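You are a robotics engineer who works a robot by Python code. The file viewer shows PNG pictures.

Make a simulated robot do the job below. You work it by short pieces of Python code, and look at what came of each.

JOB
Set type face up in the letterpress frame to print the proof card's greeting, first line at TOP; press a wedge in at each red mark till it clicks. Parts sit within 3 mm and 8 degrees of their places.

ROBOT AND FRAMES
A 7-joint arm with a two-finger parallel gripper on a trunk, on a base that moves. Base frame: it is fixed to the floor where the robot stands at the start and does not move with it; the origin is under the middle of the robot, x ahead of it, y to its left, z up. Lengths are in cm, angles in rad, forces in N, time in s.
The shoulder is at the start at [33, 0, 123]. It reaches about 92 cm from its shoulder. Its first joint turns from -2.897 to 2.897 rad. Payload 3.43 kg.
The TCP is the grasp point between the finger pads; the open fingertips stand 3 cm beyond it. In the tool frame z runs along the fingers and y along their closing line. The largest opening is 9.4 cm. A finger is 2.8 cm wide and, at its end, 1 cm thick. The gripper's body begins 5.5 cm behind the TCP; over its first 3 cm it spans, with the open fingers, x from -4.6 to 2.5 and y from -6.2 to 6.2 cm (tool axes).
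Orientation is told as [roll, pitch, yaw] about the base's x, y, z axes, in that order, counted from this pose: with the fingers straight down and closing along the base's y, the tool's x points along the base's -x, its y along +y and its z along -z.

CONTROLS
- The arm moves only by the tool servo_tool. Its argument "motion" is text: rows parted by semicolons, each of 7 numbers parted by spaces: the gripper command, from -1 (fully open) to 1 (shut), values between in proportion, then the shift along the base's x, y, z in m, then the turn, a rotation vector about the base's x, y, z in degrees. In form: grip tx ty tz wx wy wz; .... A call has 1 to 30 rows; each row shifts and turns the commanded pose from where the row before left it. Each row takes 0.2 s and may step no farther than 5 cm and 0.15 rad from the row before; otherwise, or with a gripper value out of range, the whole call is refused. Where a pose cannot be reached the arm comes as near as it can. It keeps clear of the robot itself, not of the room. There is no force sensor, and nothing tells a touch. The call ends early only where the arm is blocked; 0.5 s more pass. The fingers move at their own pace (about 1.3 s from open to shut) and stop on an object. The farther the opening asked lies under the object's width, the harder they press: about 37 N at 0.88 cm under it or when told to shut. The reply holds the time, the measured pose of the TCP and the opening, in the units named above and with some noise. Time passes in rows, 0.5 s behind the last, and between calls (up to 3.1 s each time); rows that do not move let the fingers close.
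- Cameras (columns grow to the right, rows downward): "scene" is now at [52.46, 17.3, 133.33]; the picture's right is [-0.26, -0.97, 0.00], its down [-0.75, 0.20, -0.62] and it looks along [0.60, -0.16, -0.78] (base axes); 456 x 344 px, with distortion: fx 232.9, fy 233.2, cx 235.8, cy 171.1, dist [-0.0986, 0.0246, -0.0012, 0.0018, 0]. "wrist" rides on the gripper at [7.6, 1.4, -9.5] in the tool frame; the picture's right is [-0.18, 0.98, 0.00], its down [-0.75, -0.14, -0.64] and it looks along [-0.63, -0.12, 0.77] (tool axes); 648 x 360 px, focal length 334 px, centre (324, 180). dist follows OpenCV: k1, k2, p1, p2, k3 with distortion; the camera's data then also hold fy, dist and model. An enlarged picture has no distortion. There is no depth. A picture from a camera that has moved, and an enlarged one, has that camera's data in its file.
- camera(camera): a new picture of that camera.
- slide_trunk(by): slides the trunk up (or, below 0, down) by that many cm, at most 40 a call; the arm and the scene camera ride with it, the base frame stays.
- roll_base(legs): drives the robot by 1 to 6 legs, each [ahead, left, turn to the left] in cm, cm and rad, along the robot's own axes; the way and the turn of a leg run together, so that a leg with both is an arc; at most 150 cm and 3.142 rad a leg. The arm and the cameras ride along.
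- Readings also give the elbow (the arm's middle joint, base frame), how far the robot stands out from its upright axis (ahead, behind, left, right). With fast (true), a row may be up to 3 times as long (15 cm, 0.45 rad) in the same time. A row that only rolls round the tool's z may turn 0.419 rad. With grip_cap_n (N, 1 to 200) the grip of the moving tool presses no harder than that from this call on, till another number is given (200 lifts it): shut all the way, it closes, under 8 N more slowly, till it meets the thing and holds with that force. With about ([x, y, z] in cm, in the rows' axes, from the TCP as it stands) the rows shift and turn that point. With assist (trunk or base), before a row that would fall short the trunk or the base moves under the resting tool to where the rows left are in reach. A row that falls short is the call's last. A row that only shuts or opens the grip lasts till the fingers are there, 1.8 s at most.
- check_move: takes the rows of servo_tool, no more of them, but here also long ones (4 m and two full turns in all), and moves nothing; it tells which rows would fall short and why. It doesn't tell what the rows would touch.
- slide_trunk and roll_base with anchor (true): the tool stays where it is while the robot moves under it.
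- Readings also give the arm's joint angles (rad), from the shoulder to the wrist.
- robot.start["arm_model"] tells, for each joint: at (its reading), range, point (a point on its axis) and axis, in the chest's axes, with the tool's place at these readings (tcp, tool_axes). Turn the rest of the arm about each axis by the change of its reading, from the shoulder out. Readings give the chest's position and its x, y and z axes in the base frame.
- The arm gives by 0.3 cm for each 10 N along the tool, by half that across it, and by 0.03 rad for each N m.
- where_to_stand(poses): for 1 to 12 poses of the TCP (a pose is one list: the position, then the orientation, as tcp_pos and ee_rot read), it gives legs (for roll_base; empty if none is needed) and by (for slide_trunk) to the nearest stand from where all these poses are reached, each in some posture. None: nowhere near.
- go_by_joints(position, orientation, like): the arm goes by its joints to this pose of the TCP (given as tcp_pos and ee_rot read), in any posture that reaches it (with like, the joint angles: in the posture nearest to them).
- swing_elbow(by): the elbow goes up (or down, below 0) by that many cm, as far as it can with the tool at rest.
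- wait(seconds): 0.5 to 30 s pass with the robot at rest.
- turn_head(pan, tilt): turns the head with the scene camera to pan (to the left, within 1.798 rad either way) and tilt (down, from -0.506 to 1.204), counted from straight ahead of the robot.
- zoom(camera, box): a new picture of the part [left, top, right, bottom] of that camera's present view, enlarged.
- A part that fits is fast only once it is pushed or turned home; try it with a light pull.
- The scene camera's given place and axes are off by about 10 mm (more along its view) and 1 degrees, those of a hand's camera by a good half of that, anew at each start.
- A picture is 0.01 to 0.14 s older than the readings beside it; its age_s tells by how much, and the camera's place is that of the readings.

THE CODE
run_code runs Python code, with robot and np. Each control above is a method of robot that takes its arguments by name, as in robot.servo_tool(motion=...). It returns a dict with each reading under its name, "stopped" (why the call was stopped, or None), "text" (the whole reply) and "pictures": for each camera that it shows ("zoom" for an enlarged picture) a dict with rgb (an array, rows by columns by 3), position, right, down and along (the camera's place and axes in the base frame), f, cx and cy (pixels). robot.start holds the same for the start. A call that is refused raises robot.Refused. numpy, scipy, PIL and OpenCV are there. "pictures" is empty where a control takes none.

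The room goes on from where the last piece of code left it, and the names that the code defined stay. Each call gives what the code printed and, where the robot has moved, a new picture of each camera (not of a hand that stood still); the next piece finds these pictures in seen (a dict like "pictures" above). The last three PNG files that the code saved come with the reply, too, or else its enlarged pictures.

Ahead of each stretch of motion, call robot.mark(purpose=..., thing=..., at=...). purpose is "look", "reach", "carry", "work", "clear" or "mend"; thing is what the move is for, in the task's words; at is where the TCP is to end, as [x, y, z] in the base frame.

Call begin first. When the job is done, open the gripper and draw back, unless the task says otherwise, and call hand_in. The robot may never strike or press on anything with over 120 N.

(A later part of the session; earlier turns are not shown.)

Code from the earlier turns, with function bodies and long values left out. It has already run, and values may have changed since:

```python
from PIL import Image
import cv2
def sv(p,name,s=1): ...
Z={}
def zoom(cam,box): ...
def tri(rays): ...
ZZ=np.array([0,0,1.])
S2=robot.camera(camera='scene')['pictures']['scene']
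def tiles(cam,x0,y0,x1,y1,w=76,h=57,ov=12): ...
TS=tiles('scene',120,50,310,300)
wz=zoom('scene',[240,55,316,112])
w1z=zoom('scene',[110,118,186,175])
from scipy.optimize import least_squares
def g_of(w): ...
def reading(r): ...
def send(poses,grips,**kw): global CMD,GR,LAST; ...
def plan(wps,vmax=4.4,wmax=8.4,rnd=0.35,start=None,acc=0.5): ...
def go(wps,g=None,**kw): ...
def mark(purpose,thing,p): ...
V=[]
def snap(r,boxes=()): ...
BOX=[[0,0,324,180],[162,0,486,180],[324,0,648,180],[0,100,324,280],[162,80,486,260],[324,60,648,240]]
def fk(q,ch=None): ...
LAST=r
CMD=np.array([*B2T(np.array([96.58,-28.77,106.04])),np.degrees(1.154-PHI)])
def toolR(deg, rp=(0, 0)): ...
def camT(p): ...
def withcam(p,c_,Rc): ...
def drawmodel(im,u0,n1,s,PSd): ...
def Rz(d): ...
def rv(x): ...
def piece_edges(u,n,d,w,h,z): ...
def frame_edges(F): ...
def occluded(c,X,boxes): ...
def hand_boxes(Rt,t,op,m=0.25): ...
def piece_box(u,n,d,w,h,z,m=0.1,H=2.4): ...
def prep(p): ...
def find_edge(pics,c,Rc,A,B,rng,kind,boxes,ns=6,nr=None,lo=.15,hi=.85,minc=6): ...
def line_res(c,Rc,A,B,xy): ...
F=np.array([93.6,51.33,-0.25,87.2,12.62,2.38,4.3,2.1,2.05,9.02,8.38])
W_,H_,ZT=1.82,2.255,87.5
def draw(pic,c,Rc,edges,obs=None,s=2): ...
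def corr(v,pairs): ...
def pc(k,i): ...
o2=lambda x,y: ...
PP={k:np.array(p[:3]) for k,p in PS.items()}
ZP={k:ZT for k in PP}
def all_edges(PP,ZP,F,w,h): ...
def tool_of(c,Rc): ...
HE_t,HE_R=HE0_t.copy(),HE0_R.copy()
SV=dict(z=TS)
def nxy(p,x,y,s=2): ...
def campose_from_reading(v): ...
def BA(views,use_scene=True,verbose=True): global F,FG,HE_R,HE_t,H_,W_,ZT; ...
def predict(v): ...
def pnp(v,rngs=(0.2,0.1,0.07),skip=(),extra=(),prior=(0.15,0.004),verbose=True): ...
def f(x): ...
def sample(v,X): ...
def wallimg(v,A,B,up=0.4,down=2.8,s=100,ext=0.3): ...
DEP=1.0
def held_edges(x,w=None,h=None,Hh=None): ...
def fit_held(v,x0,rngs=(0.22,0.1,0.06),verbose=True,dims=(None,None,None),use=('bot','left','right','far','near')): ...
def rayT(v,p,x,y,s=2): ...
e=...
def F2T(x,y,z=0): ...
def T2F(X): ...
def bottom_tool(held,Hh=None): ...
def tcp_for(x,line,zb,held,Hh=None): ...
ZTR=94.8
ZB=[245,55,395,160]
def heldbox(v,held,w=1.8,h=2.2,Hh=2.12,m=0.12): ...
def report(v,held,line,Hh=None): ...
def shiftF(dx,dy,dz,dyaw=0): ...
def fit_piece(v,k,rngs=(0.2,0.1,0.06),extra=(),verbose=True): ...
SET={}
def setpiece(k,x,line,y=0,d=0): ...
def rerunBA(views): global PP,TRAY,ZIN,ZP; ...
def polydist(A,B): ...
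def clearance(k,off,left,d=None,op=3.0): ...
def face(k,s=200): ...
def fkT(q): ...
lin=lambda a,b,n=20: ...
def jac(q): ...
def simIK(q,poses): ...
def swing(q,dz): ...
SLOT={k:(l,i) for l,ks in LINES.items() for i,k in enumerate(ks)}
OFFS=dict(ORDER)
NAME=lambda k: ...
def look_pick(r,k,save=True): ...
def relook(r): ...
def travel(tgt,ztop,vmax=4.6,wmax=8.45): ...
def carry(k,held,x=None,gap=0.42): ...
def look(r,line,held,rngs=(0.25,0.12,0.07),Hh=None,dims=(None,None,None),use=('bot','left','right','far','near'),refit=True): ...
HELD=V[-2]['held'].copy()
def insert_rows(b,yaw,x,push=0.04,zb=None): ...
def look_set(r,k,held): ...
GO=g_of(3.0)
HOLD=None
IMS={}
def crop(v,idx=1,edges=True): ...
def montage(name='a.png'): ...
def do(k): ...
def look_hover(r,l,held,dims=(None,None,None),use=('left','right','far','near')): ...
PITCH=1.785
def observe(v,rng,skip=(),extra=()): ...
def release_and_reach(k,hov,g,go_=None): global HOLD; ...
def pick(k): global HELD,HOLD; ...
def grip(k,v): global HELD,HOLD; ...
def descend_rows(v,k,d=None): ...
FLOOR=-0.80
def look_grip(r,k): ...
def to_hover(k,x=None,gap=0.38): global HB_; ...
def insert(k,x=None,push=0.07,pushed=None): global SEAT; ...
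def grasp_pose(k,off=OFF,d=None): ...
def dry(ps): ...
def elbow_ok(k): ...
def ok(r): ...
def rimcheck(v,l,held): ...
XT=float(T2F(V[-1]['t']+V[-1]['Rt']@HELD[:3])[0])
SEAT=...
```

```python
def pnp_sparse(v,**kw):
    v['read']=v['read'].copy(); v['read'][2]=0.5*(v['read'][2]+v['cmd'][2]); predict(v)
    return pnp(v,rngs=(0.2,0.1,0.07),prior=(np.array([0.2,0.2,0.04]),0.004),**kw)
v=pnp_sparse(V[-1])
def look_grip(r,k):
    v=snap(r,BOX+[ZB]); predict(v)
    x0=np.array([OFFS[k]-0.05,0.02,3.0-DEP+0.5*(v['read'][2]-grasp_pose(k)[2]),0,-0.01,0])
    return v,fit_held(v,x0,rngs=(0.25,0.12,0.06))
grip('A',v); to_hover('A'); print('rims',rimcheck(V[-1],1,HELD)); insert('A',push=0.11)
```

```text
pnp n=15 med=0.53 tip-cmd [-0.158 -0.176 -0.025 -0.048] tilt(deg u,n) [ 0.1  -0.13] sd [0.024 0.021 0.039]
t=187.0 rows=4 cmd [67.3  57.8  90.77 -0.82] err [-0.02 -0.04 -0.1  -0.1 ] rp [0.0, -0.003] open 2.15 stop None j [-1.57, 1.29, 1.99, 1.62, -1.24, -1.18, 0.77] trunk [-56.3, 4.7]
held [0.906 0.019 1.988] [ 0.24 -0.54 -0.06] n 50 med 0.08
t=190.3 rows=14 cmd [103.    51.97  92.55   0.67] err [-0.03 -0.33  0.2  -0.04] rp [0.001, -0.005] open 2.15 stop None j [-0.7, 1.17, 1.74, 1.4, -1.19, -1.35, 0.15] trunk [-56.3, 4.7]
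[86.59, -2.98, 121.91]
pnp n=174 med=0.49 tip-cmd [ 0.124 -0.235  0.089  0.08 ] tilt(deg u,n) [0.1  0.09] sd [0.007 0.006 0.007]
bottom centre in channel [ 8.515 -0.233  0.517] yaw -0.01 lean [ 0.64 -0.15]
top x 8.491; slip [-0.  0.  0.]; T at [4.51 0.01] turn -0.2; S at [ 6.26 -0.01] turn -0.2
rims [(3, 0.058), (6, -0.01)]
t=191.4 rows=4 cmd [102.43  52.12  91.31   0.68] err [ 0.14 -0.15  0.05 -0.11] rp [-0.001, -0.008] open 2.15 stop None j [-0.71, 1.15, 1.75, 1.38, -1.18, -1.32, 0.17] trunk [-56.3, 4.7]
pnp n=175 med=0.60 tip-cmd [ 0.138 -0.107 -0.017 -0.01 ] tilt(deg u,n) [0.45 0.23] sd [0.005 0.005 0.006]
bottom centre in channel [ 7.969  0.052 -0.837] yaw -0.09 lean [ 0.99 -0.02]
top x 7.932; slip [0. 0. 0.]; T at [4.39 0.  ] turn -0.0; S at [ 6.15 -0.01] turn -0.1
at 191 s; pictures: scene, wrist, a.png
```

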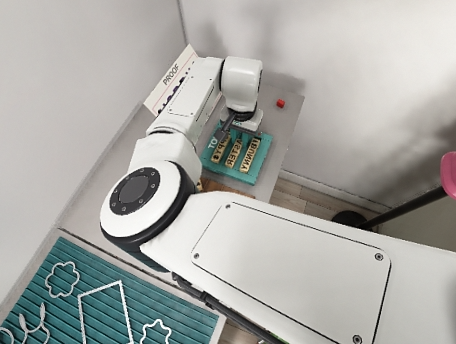

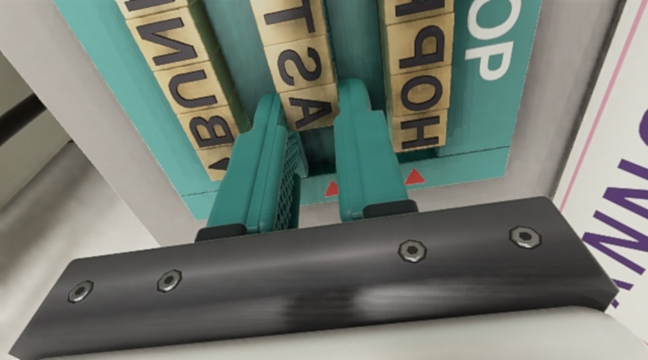

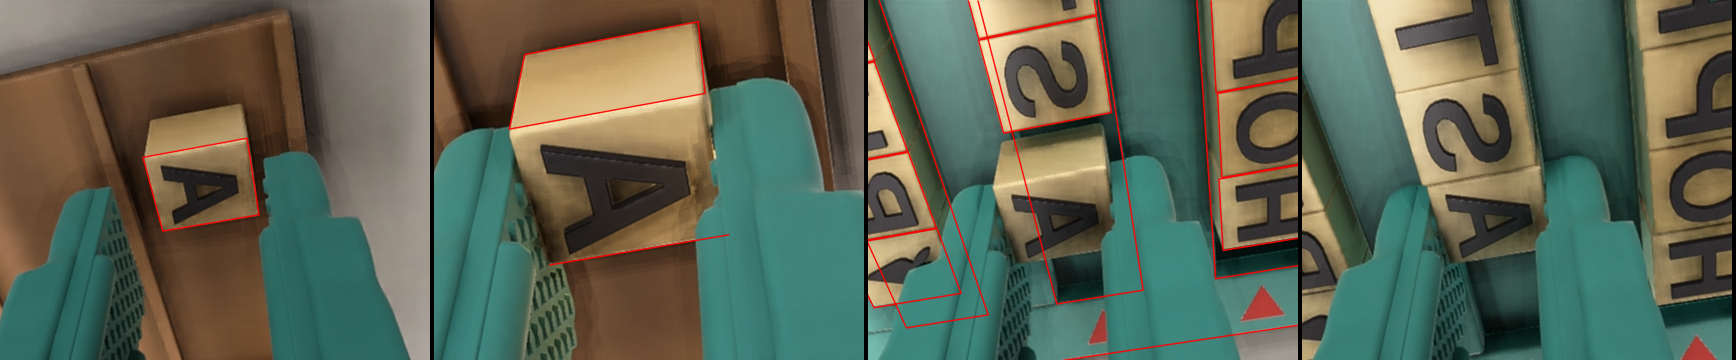

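```python
k='E2'; g=grasp_pose(k,OFFS[k]); t=dry(travel(g+[0,0,1.7,0],93.9)+[g]); print(t); assert 'every row' in t
IMS.clear(); r=release_and_reach(k,g+[0,0,1.7,0],g); print(r['elbow'])
v=look_pick(r,k,save=False); vE=v; IMS['hover']=crop(v); montage()
SV2=dict(z=tiles('scene',185,85,300,195)); c_,R_=camT(SV2['z'][0])
SV2['c']=c_+(SV['c']-SV['c0']); SV2['R']=R_@(SV['R0'].T@SV['R'])
def orthoV(v,z,x0,x1,y0,y1,s):
    X,Y=np.meshgrid(x0+np.arange(int((x1-x0)*s))/s,y1-np.arange(int((y1-y0)*s))/s)
    return sample(v,np.stack([X,Y,np.full_like(X,z)],-1)@Rz(F[2]).T+[F[0],F[1],F[3]])
def pnp_scene(v,rngs=(0.25,0.12,0.07),skip=None):
    E=all_edges(PP,ZP,F,W_,H_); c0,R0_=v['c'].copy(),v['R'].copy(); x=np.zeros(6); piv=F2T(6,0)
    cam=lambda x:(piv+rv(x[3:])@(c0-piv)+x[:3],rv(x[3:])@R0_)
    for rng in rngs:
        obs=observe(v,rng,skip=tuple(PP) if skip is None else skip,extra=[piece_box(*PP[j],W_,H_,ZP[j],m=.15) for j in SET]); AB=np.array([E[o[0]] for o in obs]); xy=np.array([o[1] for o in obs])
        def f(x):
            r_=line_res(*cam(x),AB[:,0],AB[:,1],xy)/0.025; return np.r_[np.sign(r_)*np.sqrt(np.log1p(r_**2)),x[:3]/.3,x[3:]/.003]
        s=least_squares(f,x,x_scale=[1,1,1,.05,.05,.05]); x=s.x; v['c'],v['R']=cam(x)
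    print('scene pnp',len(obs),np.median(abs(s.fun[:-6])).round(2),x*[1,1,1,57,57,57])
pnp_scene(SV2)
Image.fromarray(orthoV(SV2,1.35,-2.5,15,-9,9.5,55)).save('b.png')
```

```text
every row is in reach
t=192.2 rows=1 cmd [102.43  52.12  91.31   0.68] err [ 0.04 -0.1  -0.1  -0.11] rp [-0.002, 0.001] open 3.03 stop None j [-0.71, 1.15, 1.75, 1.37, -1.18, -1.33, 0.17] trunk [-56.3, 4.7]
t=198.3 rows=28 cmd [ 73.74  44.33  92.43 178.26] err [ 0.09 -0.31 -0.07  0.04] rp [0.003, -0.001] open 3.03 stop None j [-1.92, 0.79, 1.88, 2.11, -0.76, -1.75, -2.43] trunk [-56.3, 4.7]
[52.6, -5.93, 109.99]
pnp n=31 med=0.27 tip-cmd [ 0.068 -0.309 -0.131  0.151] tilt(deg u,n) [-0.12 -0.27] sd [0.031 0.017 0.053]
E2 seen - model [-0.  -0.  -0.2]
scene pnp 118 0.36 [ 0.13  0.13 -0.25 -0.22 -0.34 -0.08]
at 198 s; pictures: scene, wrist, a.png, b.png
```

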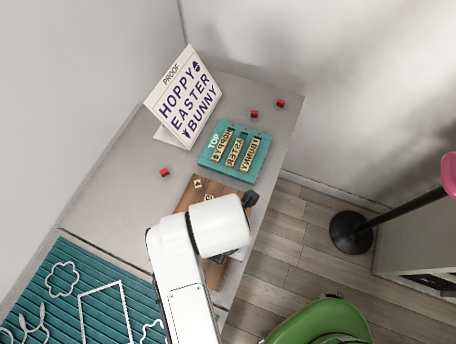

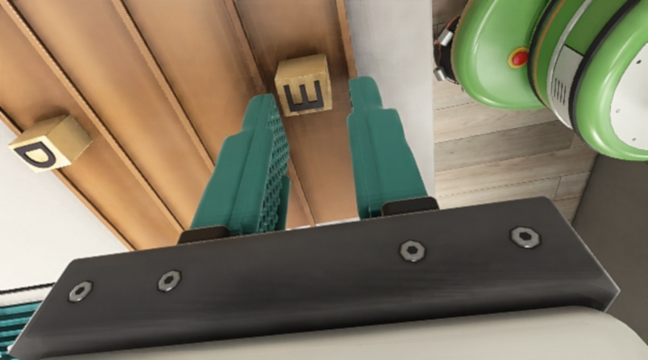

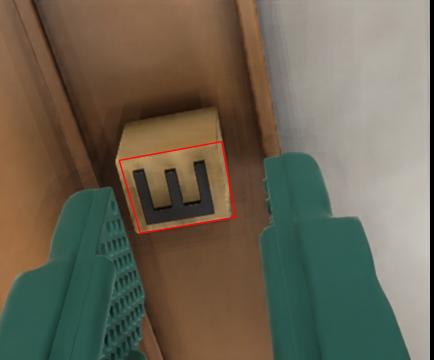

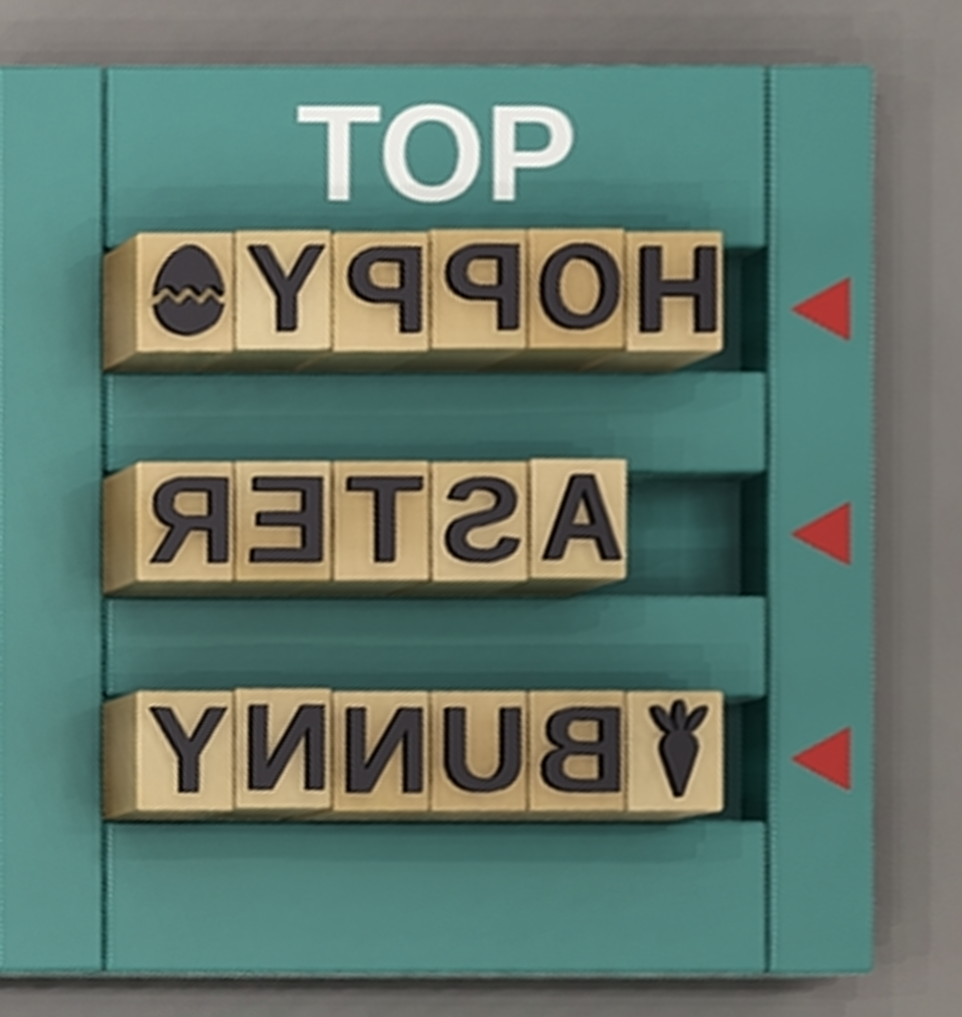

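```python
PITCH=1.778
for j,l in list(SET.items()):
    y=T2F(np.r_[PP[j][:2],0])[1]-(1-l)*F[6]; setpiece(j,PITCH*(SLOT[j][1]+.5),l,y); ZP[j]=F[3]+1.35
BIAS=np.array([0.05,-0.04,-0.03,0.1])
grip('E2',vE); to_hover('E2'); print('rims',rimcheck(V[-1],1,HELD)); insert('E2',push=0.07)
```

```text
t=200.4 rows=4 cmd [ 73.73  44.57  90.83 178.16] err [ 0.05 -0.22  0.12  0.15] rp [0.003, -0.003] open 2.13 stop None j [-1.92, 0.78, 1.9, 2.08, -0.74, -1.71, -2.41] trunk [-56.3, 4.7]
held [0.81  0.02  2.155] [ 0.3  -0.68 -0.25] n 43 med 0.18
t=206.5 rows=28 cmd [104.62  52.03  92.67   0.72] err [-0.04 -0.26 -0.05  0.6 ] rp [0.003, -0.001] open 2.13 stop None j [-0.65, 1.17, 1.72, 1.35, -1.2, -1.35, 0.14] trunk [-56.3, 4.7]
[87.73, -3.66, 121.58]
pnp n=149 med=0.54 tip-cmd [-0.052 -0.205 -0.069  0.557] tilt(deg u,n) [0.13 0.18] sd [0.008 0.007 0.008]
bottom centre in channel [10.058 -0.166  0.31 ] yaw 0.70 lean [ 0.82 -0.11]
top x 10.028; slip [-0.    0.    0.01]; S at [ 6.28 -0.  ] turn -0.4; A at [8.03 0.04] turn -0.4
rims [(0, None), (4, -0.01)]
t=207.5 rows=4 cmd [104.3   52.12  91.53   0.16] err [ 0.03 -0.18 -0.16  0.18] rp [0.002, -0.003] open 2.13 stop None j [-0.66, 1.15, 1.73, 1.33, -1.18, -1.33, 0.17] trunk [-56.3, 4.7]
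pnp n=164 med=0.53 tip-cmd [ 0.112 -0.149 -0.075  0.31 ] tilt(deg u,n) [0.15 0.35] sd [0.006 0.006 0.007]
bottom centre in channel [ 9.905 -0.011 -0.836] yaw -0.11 lean [0.83 0.04]
top x 9.874; slip [ 0. -0.  0.]; S at [ 6.28 -0.01] turn 0.0; A at [8.04 0.04] turn -0.1
at 208 s; pictures: scene, wrist, a.png
```

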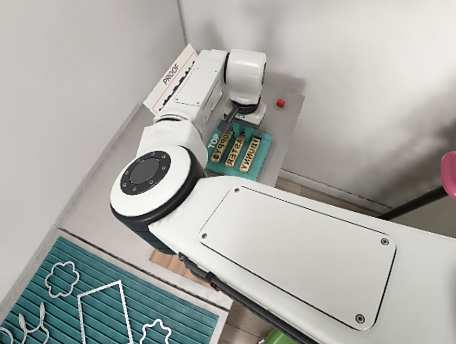

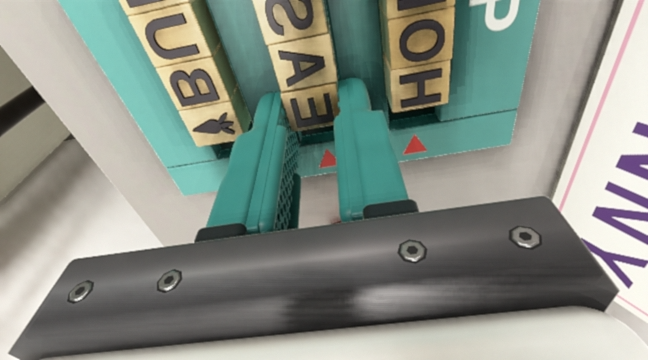

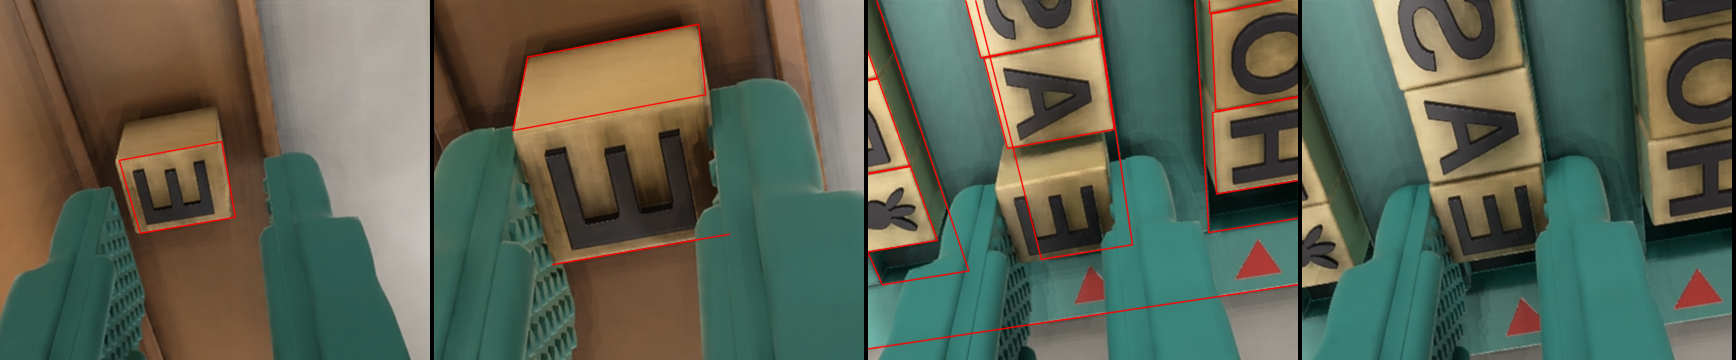

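```python
print(SEAT); SEAT=(-0.06,0,0)
def onzV(v,p,x,y,z,s):
    o,d=rayT(v,p,x,y,s); return o+d*(z-o[2])/d[2]
ZW=88.28
WP={}
for k,p_,pts in(('w2',wz,[(131,196),(203,202),(201,235),(127,229)]),('w3',wz,[(423,84),(485,111),(465,139),(402,110)]),('w1',w1z,[(975-684,245),(1053-684,207),(1076-684,242),(997-684,281)])):
    X=np.array([onzV(SV,p_,x,y,ZW,1.5) for x,y in pts]); dl=(X[0]-X[1])+(X[3]-X[2]); WP[k]=np.array([*X.mean(0)[:2],np.degrees(np.arctan2(-dl[0],dl[1]))]); print(k,WP[k],np.linalg.norm(X-np.roll(X,1,0),axis=1))
SV['z']=TS+[wz,w1z]
WT,WL=1.44,2.16
def wedge_obs(v,k,rng):
    hb=hand_boxes(*tool_of(v['c'],v['R']),v['open'],m=0.05) if 'open' in v else []
    return [(e,o) for e,(A,B) in enumerate(piece_edges(*WP[k],WT,WL,ZW)) for o in find_edge(v['z'],v['c'],v['R'],A,B,rng,'any',hb,ns=8,minc=3)]
pairs=[(SV,'w1'),(SV,'w2'),(SV,'w3'),(V[3],'w1'),(V[0],'w2'),(V[1],'w2'),(V[0],'w3'),(V[1],'w3')]
for rng in(0.2,0.1):
    O=[(v,k,wedge_obs(v,k,rng)) for v,k in pairs]; ks=['w1','w2','w3']
    def f(x):
        out=[]
        for v,k,o in O:
            if not o: continue
            i=ks.index(k); E=piece_edges(*x[3*i:3*i+3],*x[9:]); AB=np.array([E[a_[0]] for a_ in o]); r_=line_res(v['c'],v['R'],AB[:,0],AB[:,1],np.array([a_[1] for a_ in o]))/0.03; out.append(np.sign(r_)*np.sqrt(np.log1p(r_**2)))
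        return np.concatenate(out)
    s=least_squares(f,np.r_[np.concatenate([WP[k] for k in ks]),WT,WL,ZW]); x=s.x
    for i,k in enumerate(ks): WP[k]=x[3*i:3*i+3]
    WT,WL,ZW=x[9:]; print([len(o[2]) for o in O],np.median(abs(s.fun)).round(2),WP,x[9:])
E=piece_edges(*WP['w1'],WT,WL,ZW); ims=[wallimg(V[3],*E[e],s=130) for e in range(4) if np.cross(E[e][1]-E[e][0],ZZ)@(V[3]['c']-E[e][0])>0]
E=piece_edges(*WP['w2'],WT,WL,ZW); ims+=[wallimg(SV,*E[3],s=130)]
E=piece_edges(*WP['w3'],WT,WL,ZW); ims+=[wallimg(V[1],*E[0],s=130)]
Image.fromarray(np.hstack(ims)).save('a.png')
```

```text
(np.float64(-0.09490839155409425), 0, 0)
w2 [114.21  51.98  16.45] [1.36 2.15 1.35 2.19]
w3 [121.68  45.64 -11.35] [1.37 2.14 1.42 2.19]
w1 [85.62 67.76 55.3 ] [1.3  2.14 1.3  2.16]
[32, 32, 30, 32, 31, 31, 31, 29] 0.41 {'w2': array([114.42,  52.04,  16.62]), 'w3': array([121.97,  45.66, -12.78]), 'w1': array([85.63, 67.9 , 55.75])} [ 1.38  2.17 88.08]
[32, 32, 30, 32, 32, 31, 31, 32] 0.37 {'w2': array([114.42,  52.04,  16.41]), 'w3': array([121.97,  45.66, -13.05]), 'w1': array([85.62, 67.9 , 55.88])} [ 1.37  2.16 88.09]
at 208 s; pictures: a.png
```

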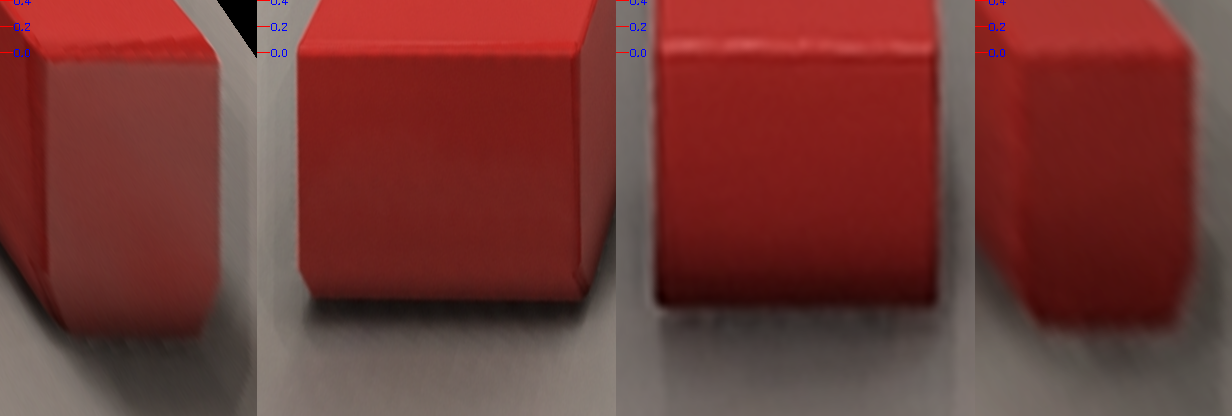

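```python
# scene views: S2 (calibrated) and the first stand
def sceneV(p):
    c_,R_=camT(p); dR=SV['R0'].T@SV['R']; return dict(c=c_+R_@(SV['R0'].T@(SV['c']-SV['c0'])),R=R_@dR)
def rayS(p,x,y,s):
    v=sceneV(p)
    if 'dist' in p:
        K=np.array([[p['f'],0,p['cx']],[0,p['fy'],p['cy']],[0,0,1]]); xy=cv2.undistortPoints(np.array([[[x/s,y/s]]],float),K,np.array(p['dist']))[0,0]
    else: xy=nxy(p,x,y,s)
    d=v['R']@np.r_[xy,1]; return v['c'],d/np.linalg.norm(d)
for nm,pe,p2 in(('top left',(286,262),(240,106)),('bottom left',(487,668),(362,238)),('bottom right',(637,416),(441,118))):
    print(nm,tri([rayS(e if isinstance(e,dict) else Z['card'],*( pe if isinstance(e,dict) else {'top left':(136,130),'bottom left':(237,334),'bottom right':(311,208)}[nm]),2 if isinstance(e,dict) else 1),rayS(S2,*p2,2)]))
for x,y in((550,196),(72,259),(619,292),(12,355)):
    d=HE_R@np.r_[nxy(V[-1]['pic'],x,y,1),1]
    print((x,y),'on z=-5.5',HE_t+d*(-5.5-HE_t[2])/d[2],'on x=1.9',HE_t+d*(1.9-HE_t[0])/d[0])
```

```text
top left (array([ 95.24,  74.7 , 102.81]), [0.042830653680002426, 0.04283065368001667])
bottom left (array([96.09, 65.37, 85.81]), [0.06652015884399527, 0.0665201588440024])
bottom right (array([118.89,  65.1 ,  86.67]), [0.07600424854284415, 0.07600424854284012])
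(550, 196) on z=-5.5 [ 2.34  4.8  -5.5 ] on x=1.9 [ 1.9  5.1 -5.1]
(72, 259) on z=-5.5 [ 2.33 -4.76 -5.5 ] on x=1.9 [ 1.9  -5.32 -5.11]
(619, 292) on z=-5.5 [-1.4   7.27 -5.5 ] on x=1.9 [ 1.9   5.05 -7.18]
(12, 355) on z=-5.5 [-1.59 -9.69 -5.5 ] on x=1.9 [ 1.9  -5.2  -7.24]
at 208 s; pictures: none, as the robot has not moved
```

```python
WOFF=0.9; WDEP=0.85; WDIM=(1.40,2.19,2.14)
def wedge_grasp(k,x=None):
    u,n,d=WP[k] if x is None else x
    return np.array([*(np.array([u,n])+Rz(d)[:2,:2]@[WOFF,0]),ZW+3.0-WDEP,d])
def look_wedge(r,k):
    v=snap(r,BOX+[ZB]); v['read']=v['read'].copy(); v['read'][2]=0.5*(v['read'][2]+v['cmd'][2]); predict(v); v['Rt'],v['t']=tool_of(v['c'],v['R'])
    x=WP[k].copy(); hb=hand_boxes(v['Rt'],v['t'],v['open'],m=0.05)
    for rng in(0.35,0.15,0.07):
        o=[(e_,q) for e_,(A,B) in enumerate(piece_edges(*x,WT,WL,ZW)) for q in find_edge(v['z'],v['c'],v['R'],A,B,rng,'any',hb,ns=10,minc=3)]
        def f(x):
            E=piece_edges(*x,WT,WL,ZW); AB=np.array([E[a_[0]] for a_ in o]); r_=line_res(v['c'],v['R'],AB[:,0],AB[:,1],np.array([a_[1] for a_ in o]))/0.03
            return np.r_[np.sign(r_)*np.sqrt(np.log1p(r_**2)),(x-WP[k])/[.3,.3,1.5]]
        x=least_squares(f,x).x
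    print('wedge seen - model',x-WP[k],len(o)); v['wx']=x
    v['eff']=np.r_[v['t']+3*v['Rt'][:,2]+[0,0,3],v['read'][3]]
    IMS['hover']=draw(v['z'][-1],v['c'],v['R'],piece_edges(*x,WT,WL,ZW),o,1)[:,110:540]; montage(); return v
k='w2'; IMS.clear(); g=wedge_grasp(k); t=dry(travel(g+[0,0,1.6,0],93.9)+[g]); print(t)
r=release_and_reach(k,g+[0,0,1.6,0],g); v=look_wedge(r,k)
```

```text
every row is in reach
t=208.4 rows=2 cmd [104.24  52.12  91.53   0.16] err [-0.06 -0.41 -0.05  0.18] rp [0.002, -0.003] open 3.03 stop None j [-0.66, 1.15, 1.73, 1.34, -1.18, -1.33, 0.17] trunk [-56.3, 4.7]
t=210.7 rows=9 cmd [115.28  52.29  91.84  16.41] err [ 0.02 -0.33 -0.14  0.32] rp [0.003, 0.001] open 3.03 stop None j [-0.3, 1.14, 1.56, 0.92, -1.22, -1.33, -0.01] trunk [-56.3, 4.7]
wedge seen - model [ 0.06  0.   -0.05] 31
at 211 s; pictures: scene, wrist, a.png
```

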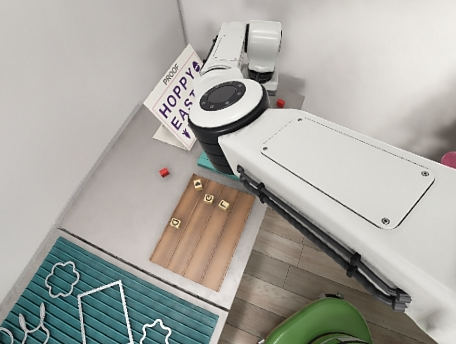

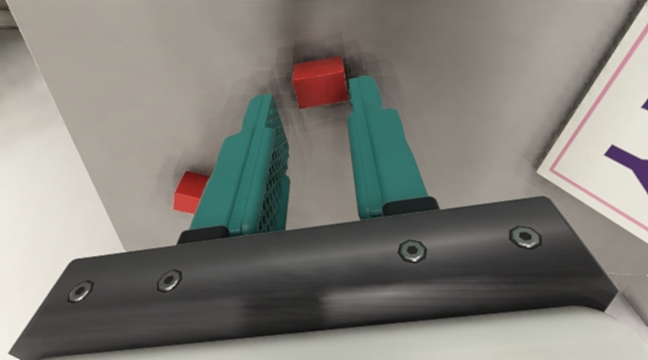

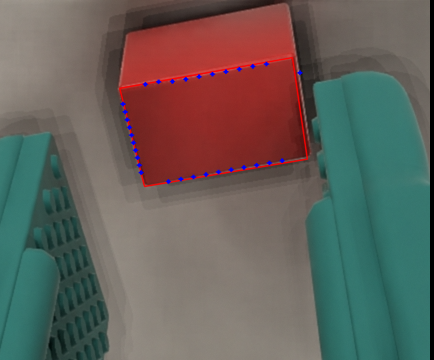

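```python
GW=g_of(1.2); WFIT=(1.40,2.19,1.76); XW=(6*PITCH+F[4])/2
def grip_wedge(k,v):
    global HELD,HOLD,SEAT
    g=wedge_grasp(k,v['wx']); er=v['eff']-v['cmd']; tgt=g-er*[.9,.9,.6,.7]-[-.03,.03,0,0]; D=tgt-CMD
    ps=[CMD+D*[.9,.9,.3,.9],CMD+D*[1,1,.8,1],tgt]; r=send(ps+[ps[-1]],[GO]*3+[GW]); ok(r); HOLD=k; SEAT=None
    v=snap(r,BOX+[ZB]); HELD=fit_held(v,[WOFF,0.02,3-WDEP,0,0,0],rngs=(0.25,0.12,0.06),dims=WFIT)
    IMS['grip']=draw(v['z'][-1],HE_t,HE_R,[e_[:2] for e_ in held_edges(HELD,*WFIT).values()],v['hobs'],1)[:,110:540]; montage()
    assert abs(r['opening']-2.05)<0.15 and 0.66<HELD[0]<1.15 and abs(HELD[1]-.02)<.05,'check wedge grip'
def look_w(r,l,use=('left','far','near')):
    v=snap(r,BOX+[ZB]); predict(v); h=fit_held(v,HELD,rngs=(0.15,0.07),use=use,verbose=False,dims=WFIT); v['slip']=h-HELD
    ex=[heldbox(v,HELD,w=1.4)]+WBOX
    pnp(v,rngs=(0.25,0.12,0.07),skip=tuple(SET),extra=ex+[piece_box(*PP[j],W_,H_,ZP[j]) for j in SET],prior=(0.25,0.006),verbose=False)
    pnp(v,rngs=(0.2,0.1,0.06),extra=ex,prior=(0.1,0.004))
    b,yaw=report(v,HELD,l,WDIM[2]); b[0]=T2F(v['t']+v['Rt']@HELD[:3])[0]; print('top x %.3f (gap centre %.3f) slip'%(b[0],XW),v['slip'][:3],np.degrees(v['slip'][4]).round(1))
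    return v,b,yaw
WBOX=[]
def carry_wedge(l,bow=0):
    global HB_
    hov=np.r_[F2T(XW+0.2,(1-l)*F[6],0.4)-toolR(F[2])@(HELD[:3]+[0,0,WDIM[2]]),F[2]]-BIAS
    ps=travel(hov,ZTR+0.1)
    if bow:
        a_=CMD[:2].copy(); L_=np.linalg.norm(hov[:2]-a_)
        for p_ in ps: p_[:2]+=bow*np.sin(np.pi*np.linalg.norm(p_[:2]-a_)/L_)*np.array([-.5,-.86])
    mark('carry','wedge',hov-[0,0,1.2,0]); r=send(ps,[GW]*len(ps)); ok(r)
    v,b,yaw=look_w(r,l); HB_=(b,yaw); IMS['over']=crop(v); montage()
grip_wedge(k,v); BIAS=np.array([0.03,-0.15,-0.07,0.3]); carry_wedge(1)
sv(zoom('wrist',[220,20,420,200]),'b.png',1.5)
```

```text
t=212.5 rows=4 cmd [115.35  52.55  90.28  16.13] err [-0.   -0.29 -0.09  0.49] rp [0.003, 0.001] open 2.03 stop None j [-0.29, 1.12, 1.55, 0.87, -1.21, -1.3, 0.02] trunk [-56.3, 4.7]
held [1.111 0.024 2.079] [ 0.17 -2.24  0.09] n 40 med 0.33
t=214.7 rows=9 cmd [106.53  52.16  92.7    0.52] err [ 0.24 -0.23 -0.12  0.34] rp [0.0, 0.004] open 2.03 stop None j [-0.58, 1.16, 1.68, 1.27, -1.2, -1.36, 0.16] trunk [-56.3, 4.7]
pnp n=113 med=0.42 tip-cmd [ 0.251 -0.225 -0.086  0.468] tilt(deg u,n) [-0.13  0.09] sd [0.009 0.008 0.01 ]
bottom centre in channel [12.026 -0.086  0.388] yaw 0.07 lean [ 2.11 -0.07]
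top x 11.947 (gap centre 11.525) slip [-0.05 -0.01  0.05] 1.7
at 215 s; pictures: scene, wrist, a.png, b.png
```

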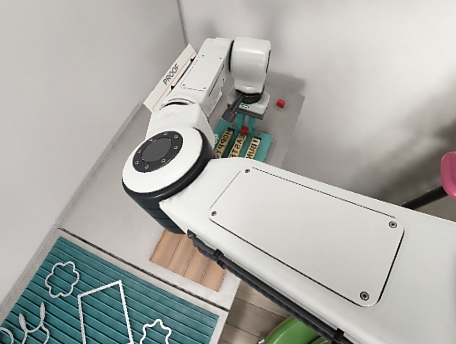

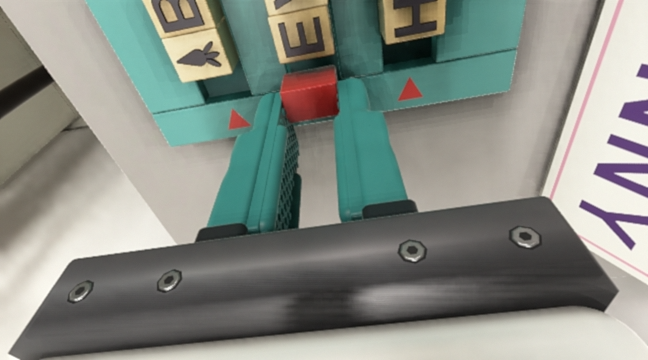

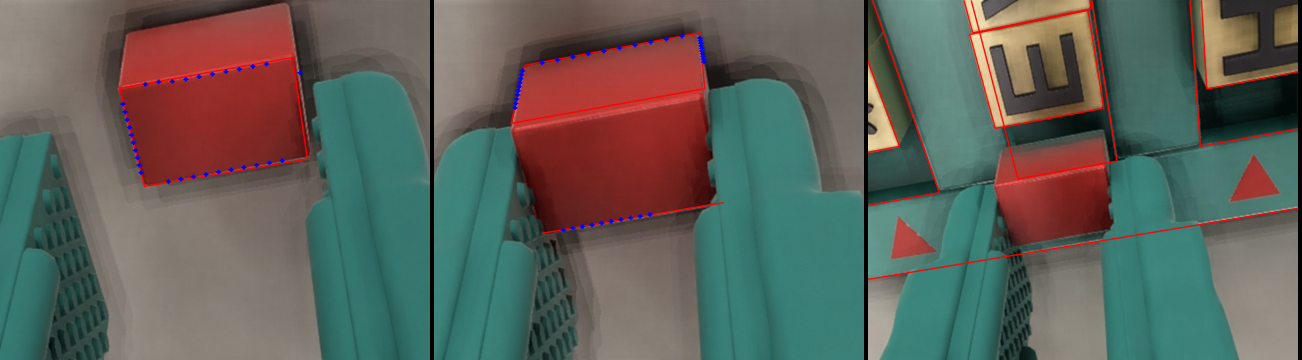

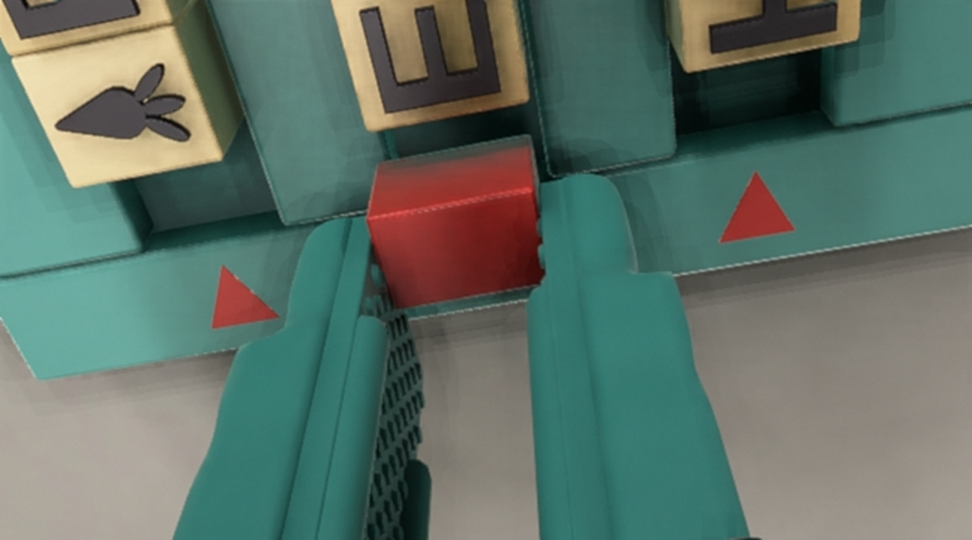

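```python
def fit_wheld(v,x0,show=None):
    x=np.array(x0,float); x0=x.copy()
    for rng in(0.2,0.1,0.06):
        obs=[]
        for k_,(A,B,nr,lo,hi) in held_edges(x,*WFIT).items():
            if k_=='bot': continue
            if k_=='near': nr=[1,0,0]
            if k_ in('left','right'): lo,hi=(0.05,0.7)
            obs+=[(k_,o) for o in find_edge(v['z'],HE_t,HE_R,A,B,min(rng,0.06) if k_ in('left','right') else rng,'any',[],ns=12,nr=np.array(nr,float),lo=lo,hi=hi,minc=2)]
        xy=np.array([o[1] for o in obs]); wt=np.array([0.04 if o[0]=='near' else 0.015 for o in obs])
        def f(y):
            E=held_edges(np.r_[y,0,0,0],*WFIT); AB=np.array([E[o[0]][:2] for o in obs]); r_=line_res(HE_t,HE_R,AB[:,0],AB[:,1],xy)/wt
            return np.r_[np.sign(r_)*np.sqrt(np.log1p(r_**2)),(y-x0[:3])/[.2,.05,.06]]
        x[:3]=least_squares(f,x[:3]).x; x[3:]=0
    im=draw(v['z'][-1],HE_t,HE_R,[e_[:2] for e_ in held_edges(x,*WFIT).values()],obs,2)
    print('wedge in hand',x[:3].round(3)); return x,im
h1,i1=fit_wheld(V[-2],[1.0,0.02,2.12,0,0,0]); h2,i2=fit_wheld(V[-1],[1.0,0.02,2.12,0,0,0])
Image.fromarray(np.hstack([i1[:600,300:900],i2[:600,300:900]])).save('a.png')
```

```text
wedge in hand [1.11 0.04 2.05]
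wedge in hand [ 0.99 -0.02  1.95]
at 215 s; pictures: a.png
```

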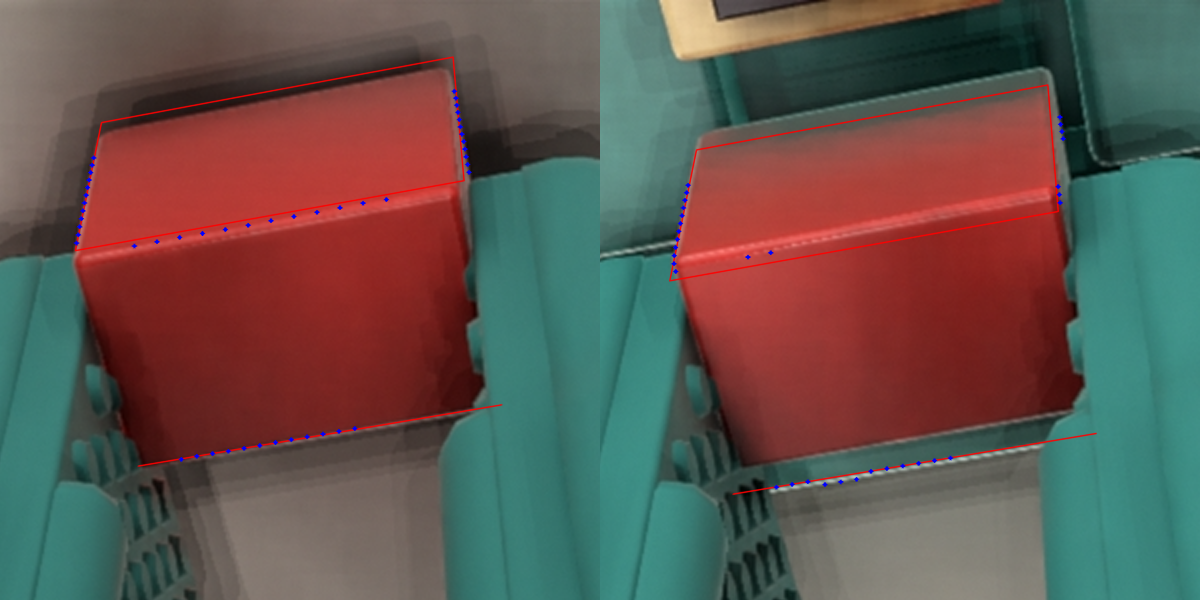

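```python
HELD=np.array([1.07,0.02,2.10,0,0,0])
def far_slip(v):
    """shift of the wedge's far top edge along the tool's z, against HELD"""
    A,B,nr,lo,hi=held_edges(HELD,*WFIT)['far']; return A,B
def wpatch(v): return np.asarray(v['z'][-1]['rgb']).astype(np.float32)
def wmask(v):
    im=wpatch(v); return (im[...,0]>im[...,1]*1.45+8)
def wslip(v,ref):
    # row of the far red edge in the middle columns, in cm along the tool's z (+ = deeper out of the fingers)
    def row(vv):
        m=wmask(vv)[:,250:330]; return np.median([np.nonzero(c_)[0].max() if c_.any() else np.nan for c_ in m.T])
    return -(row(v)-row(ref))/(v['z'][-1]['f']*0.49/13.6)
VREF=V[-2]
def look_w(r,l):
    v=snap(r,BOX+[ZB]); predict(v); ex=[heldbox(v,HELD,w=1.4)]+WBOX
    pnp(v,rngs=(0.25,0.12,0.07),skip=tuple(SET),extra=ex+[piece_box(*PP[j],W_,H_,ZP[j]) for j in SET],prior=(0.25,0.006),verbose=False)
    pnp(v,rngs=(0.2,0.1,0.06),extra=ex,prior=(0.1,0.004))
    b,yaw=report(v,HELD,l,WDIM[2]); b[0]=T2F(v['t']+v['Rt']@HELD[:3])[0]; v['ws']=wslip(v,VREF); print('top x %.3f (gap centre %.3f) slip in hand %.2f'%(b[0],XW,v['ws']))
    return v,b,yaw
def lower_wedge(l):
    global HB_
    b,yaw=HB_; e_=V[-1]['eff']-V[-1]['cmd']-BIAS; dn=float(np.clip(0.03-0.4*e_[1],-0.01,0.08)); dx=XW-b[0]; dy=-b[1]-dn; dw=-.8*yaw
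    rows=[shiftF(dx*.8,dy*.8,-(b[2]-0.28),dw),shiftF(dx,dy,-(b[2]-0.12),dw),shiftF(dx,dy,-(b[2]+0.35),dw),shiftF(dx,dy,FLOOR-b[2],dw)]
    r=send(rows,[GW]*4); ok(r); v,b,yaw=look_w(r,l); HB_=(b,yaw); IMS['in']=crop(v,edges=False); montage(); return v
v,b,yaw=look_w(relook(LAST),1); HB_=(b,yaw)
v=lower_wedge(1); sv(zoom('wrist',[220,20,420,200]),'b.png',1.5)
```

```text
pnp n=112 med=0.39 tip-cmd [ 0.251 -0.223 -0.084  0.46 ] tilt(deg u,n) [-0.14  0.09] sd [0.01  0.008 0.01 ]
bottom centre in channel [11.982 -0.081  0.369] yaw 0.16 lean [-0.14  0.09]
top x 11.987 (gap centre 11.525) slip in hand 0.01
t=215.9 rows=4 cmd [106.07  52.17  91.53   0.39] err [ 0.32 -0.24  0.01  0.47] rp [0.002, 0.002] open 2.03 stop None j [-0.6, 1.14, 1.69, 1.26, -1.19, -1.34, 0.18] trunk [-56.3, 4.7]
pnp n=141 med=0.44 tip-cmd [ 0.201 -0.14  -0.074  0.596] tilt(deg u,n) [-0.08  0.13] sd [0.007 0.006 0.008]
bottom centre in channel [11.472  0.025 -0.791] yaw 0.17 lean [-0.08  0.13]
top x 11.475 (gap centre 11.525) slip in hand -0.17
at 216 s; pictures: scene, wrist, a.png, b.png
```

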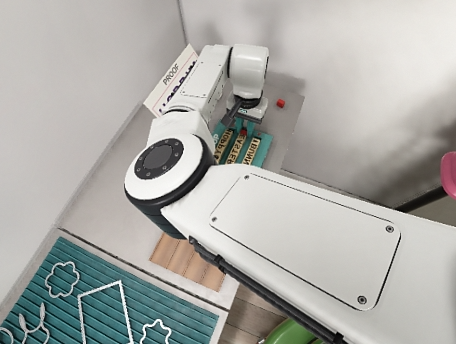

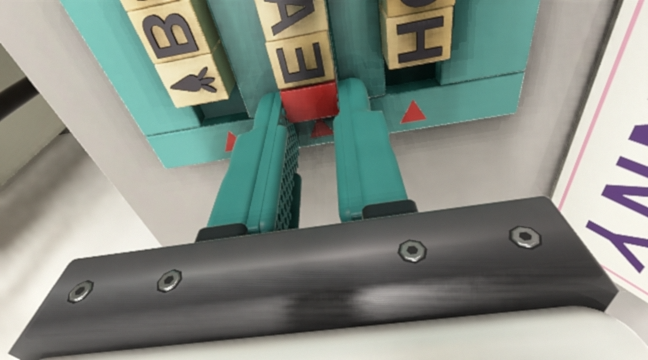

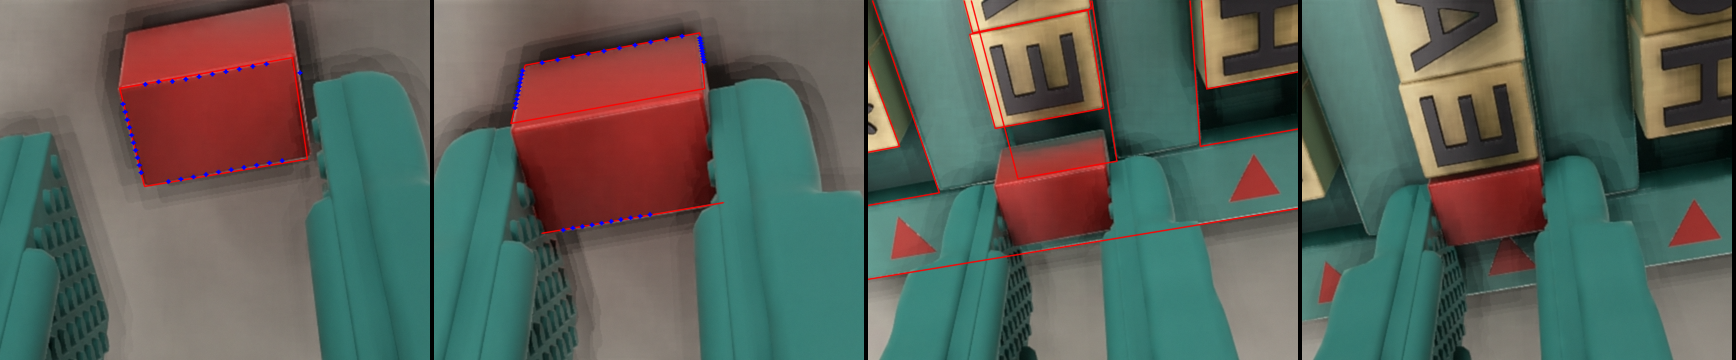

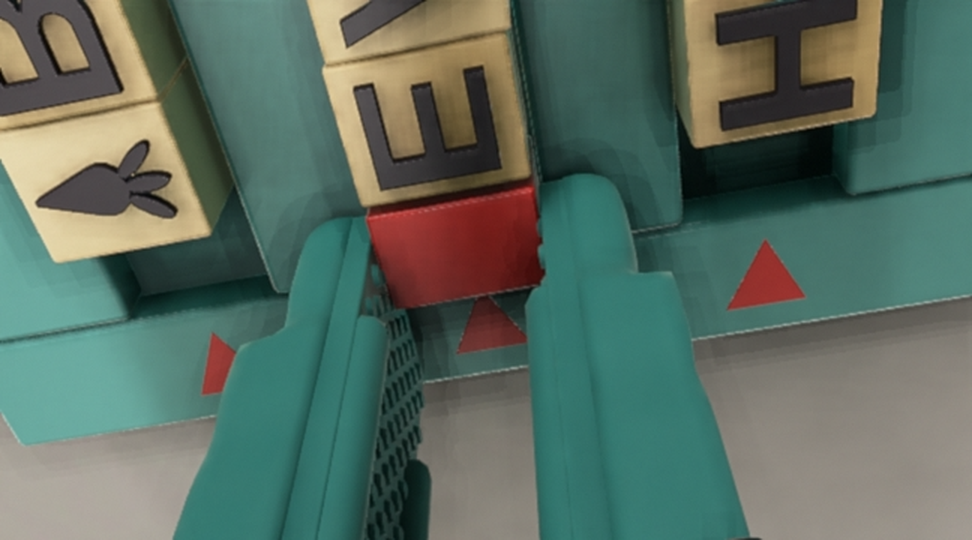

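```python
def wslip(v,ref):
    def row(vv):
        m=wmask(vv)[:,232:262]; return np.median([np.nonzero(c_)[0].max() if c_.any() else np.nan for c_ in m.T])
    return -(row(v)-row(ref))/(v['z'][-1]['f']*0.49/13.6)
PSEAT=CMD.copy(); mark('work','wedge',CMD)
r=send([shiftF(0.02,0,-0.4),shiftF(0.04,0,-0.8),shiftF(0.04,0,-1.1)],[GW]*3); print(r['text'])
v,b,yaw=look_w(r,1); sv(zoom('wrist',[220,20,420,200]),'b.png',1.5)
```

```text
t=216.6 rows=3 cmd [106.11  52.17  90.43   0.39] err [ 0.35 -0.22  0.89  0.29] rp [0.002, -0.002] open 2.03 stop None j [-0.6, 1.14, 1.69, 1.26, -1.18, -1.34, 0.18] trunk [-56.3, 4.7]
time: 216.6
tcp_pos: [116.44, -21.79, 91.32]
ee_rot: [0.002, -0.002, -0.627]
opening: 2.03
joint angles: [-0.595, 1.138, 1.688, 1.258, -1.182, -1.337, 0.182]
elbow: [89.08, -5.13, 121.04]
joints allow a turn about the tool's z of: [2.793, -3.665]
trunk travel left (down, up): [-56.3, 4.7]
robot x, y, heading: [33.49, -38.64, 0.292]
stands out: [93.8, 45.1, 34.0, 32.7]
chest position: [65.0, -29.05, 136.83]
chest axes: [[0.9582, 0.2863, 0.0003], [-0.2863, 0.9582, 0.0], [-0.0003, -0.0001, 1.0]]
head pan, tilt: [-0.552, 1.121]
pnp n=134 med=0.45 tip-cmd [ 0.31  -0.131  0.98   0.444] tilt(deg u,n) [0.14 0.24] sd [0.007 0.006 0.009]
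bottom centre in channel [11.627  0.037 -0.842] yaw 0.02 lean [0.14 0.24]
top x 11.622 (gap centre 11.525) slip in hand -0.00
at 217 s; pictures: scene, wrist, b.png
```

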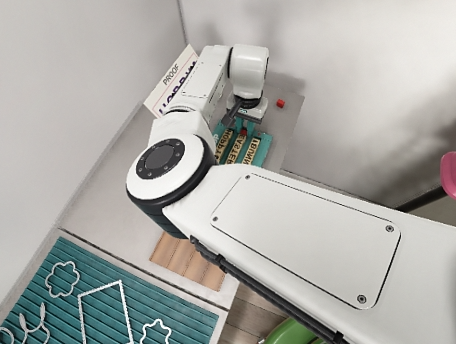

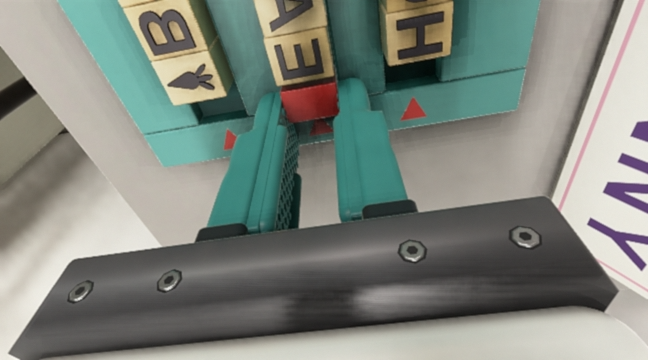

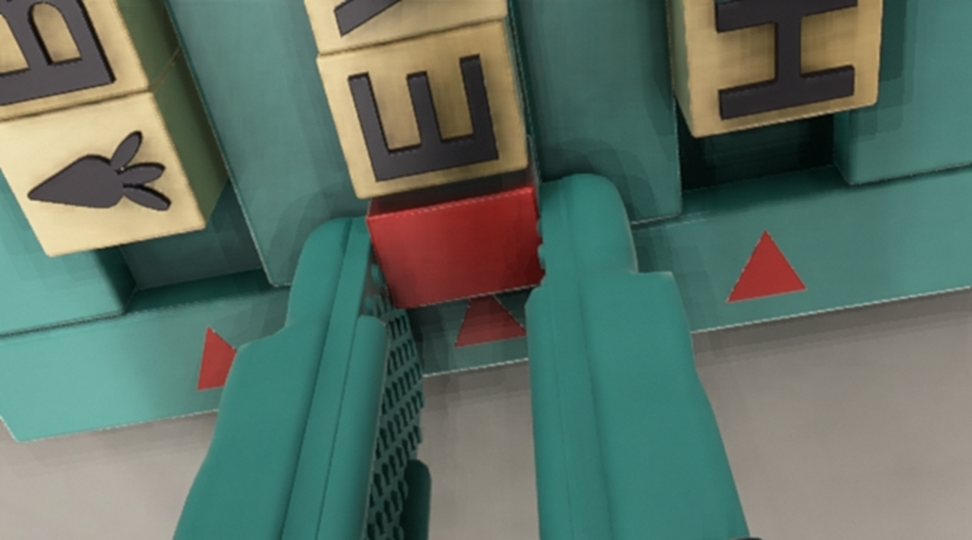

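```python
mark('work','wedge',PSEAT+[0,0,0.3,0])
r=send([shiftF(0.03,0,0.55),shiftF(0.06,0,1.05),shiftF(0.06,0,1.40)],[GW]*3)
v,b,yaw=look_w(r,1); sv(zoom('wrist',[220,20,420,200]),'b.png',1.5)
```

```text
t=217.5 rows=3 cmd [106.17  52.17  91.83   0.39] err [ 0.01 -0.34  0.19  0.07] rp [0.001, 0.0] open 2.03 stop None j [-0.6, 1.14, 1.68, 1.28, -1.18, -1.35, 0.18] trunk [-56.3, 4.7]
pnp n=128 med=0.49 tip-cmd [ 0.158 -0.101  0.075  0.436] tilt(deg u,n) [0.13 0.13] sd [0.008 0.007 0.009]
bottom centre in channel [11.535  0.068 -0.347] yaw 0.01 lean [0.13 0.13]
top x 11.530 (gap centre 11.525) slip in hand -0.00
at 218 s; pictures: scene, wrist, b.png
```

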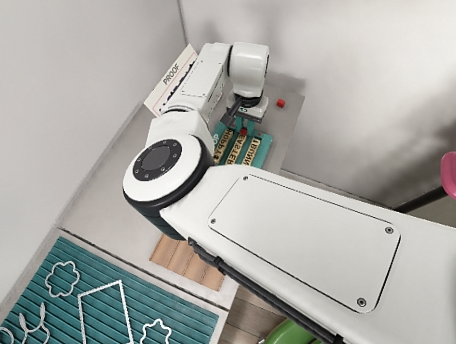

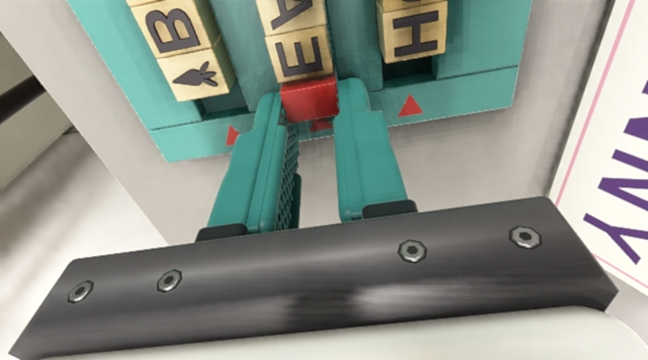

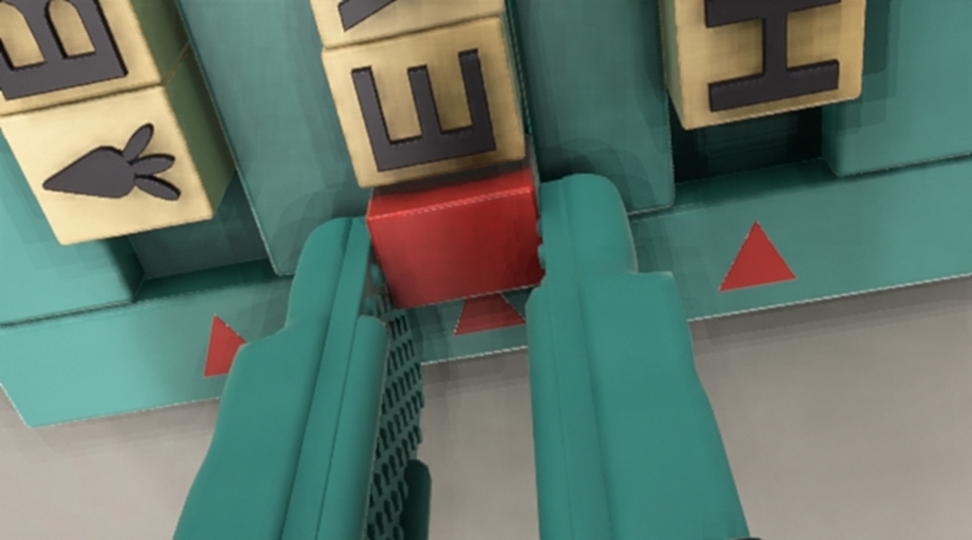

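```python
mark('work','wedge',PSEAT)
a_=CMD.copy(); zs=[91.45,90.9,90.3,89.85]
r=send([np.r_[a_[0]-0.02,a_[1]-0.03,z,a_[3]] for z in zs],[GW]*4)
v,b,yaw=look_w(r,1); sv(zoom('wrist',[220,20,420,200]),'a.png',1.5)
if r['stopped']: CMD=reading(r)
```

```text
t=218.5 rows=4 cmd [106.15  52.14  89.85   0.39] err [ 0.18 -0.21  1.6   0.07] rp [0.001, 0.002] open 2.03 stop None j [-0.59, 1.14, 1.7, 1.26, -1.2, -1.33, 0.18] trunk [-56.3, 4.7]
pnp n=132 med=0.47 tip-cmd [ 0.278 -0.102  1.559  0.407] tilt(deg u,n) [0.   0.01] sd [0.007 0.006 0.008]
bottom centre in channel [11.631  0.033 -0.845] yaw -0.02 lean [0.   0.01]
top x 11.631 (gap centre 11.525) slip in hand -0.01
at 219 s; pictures: scene, wrist, a.png
```

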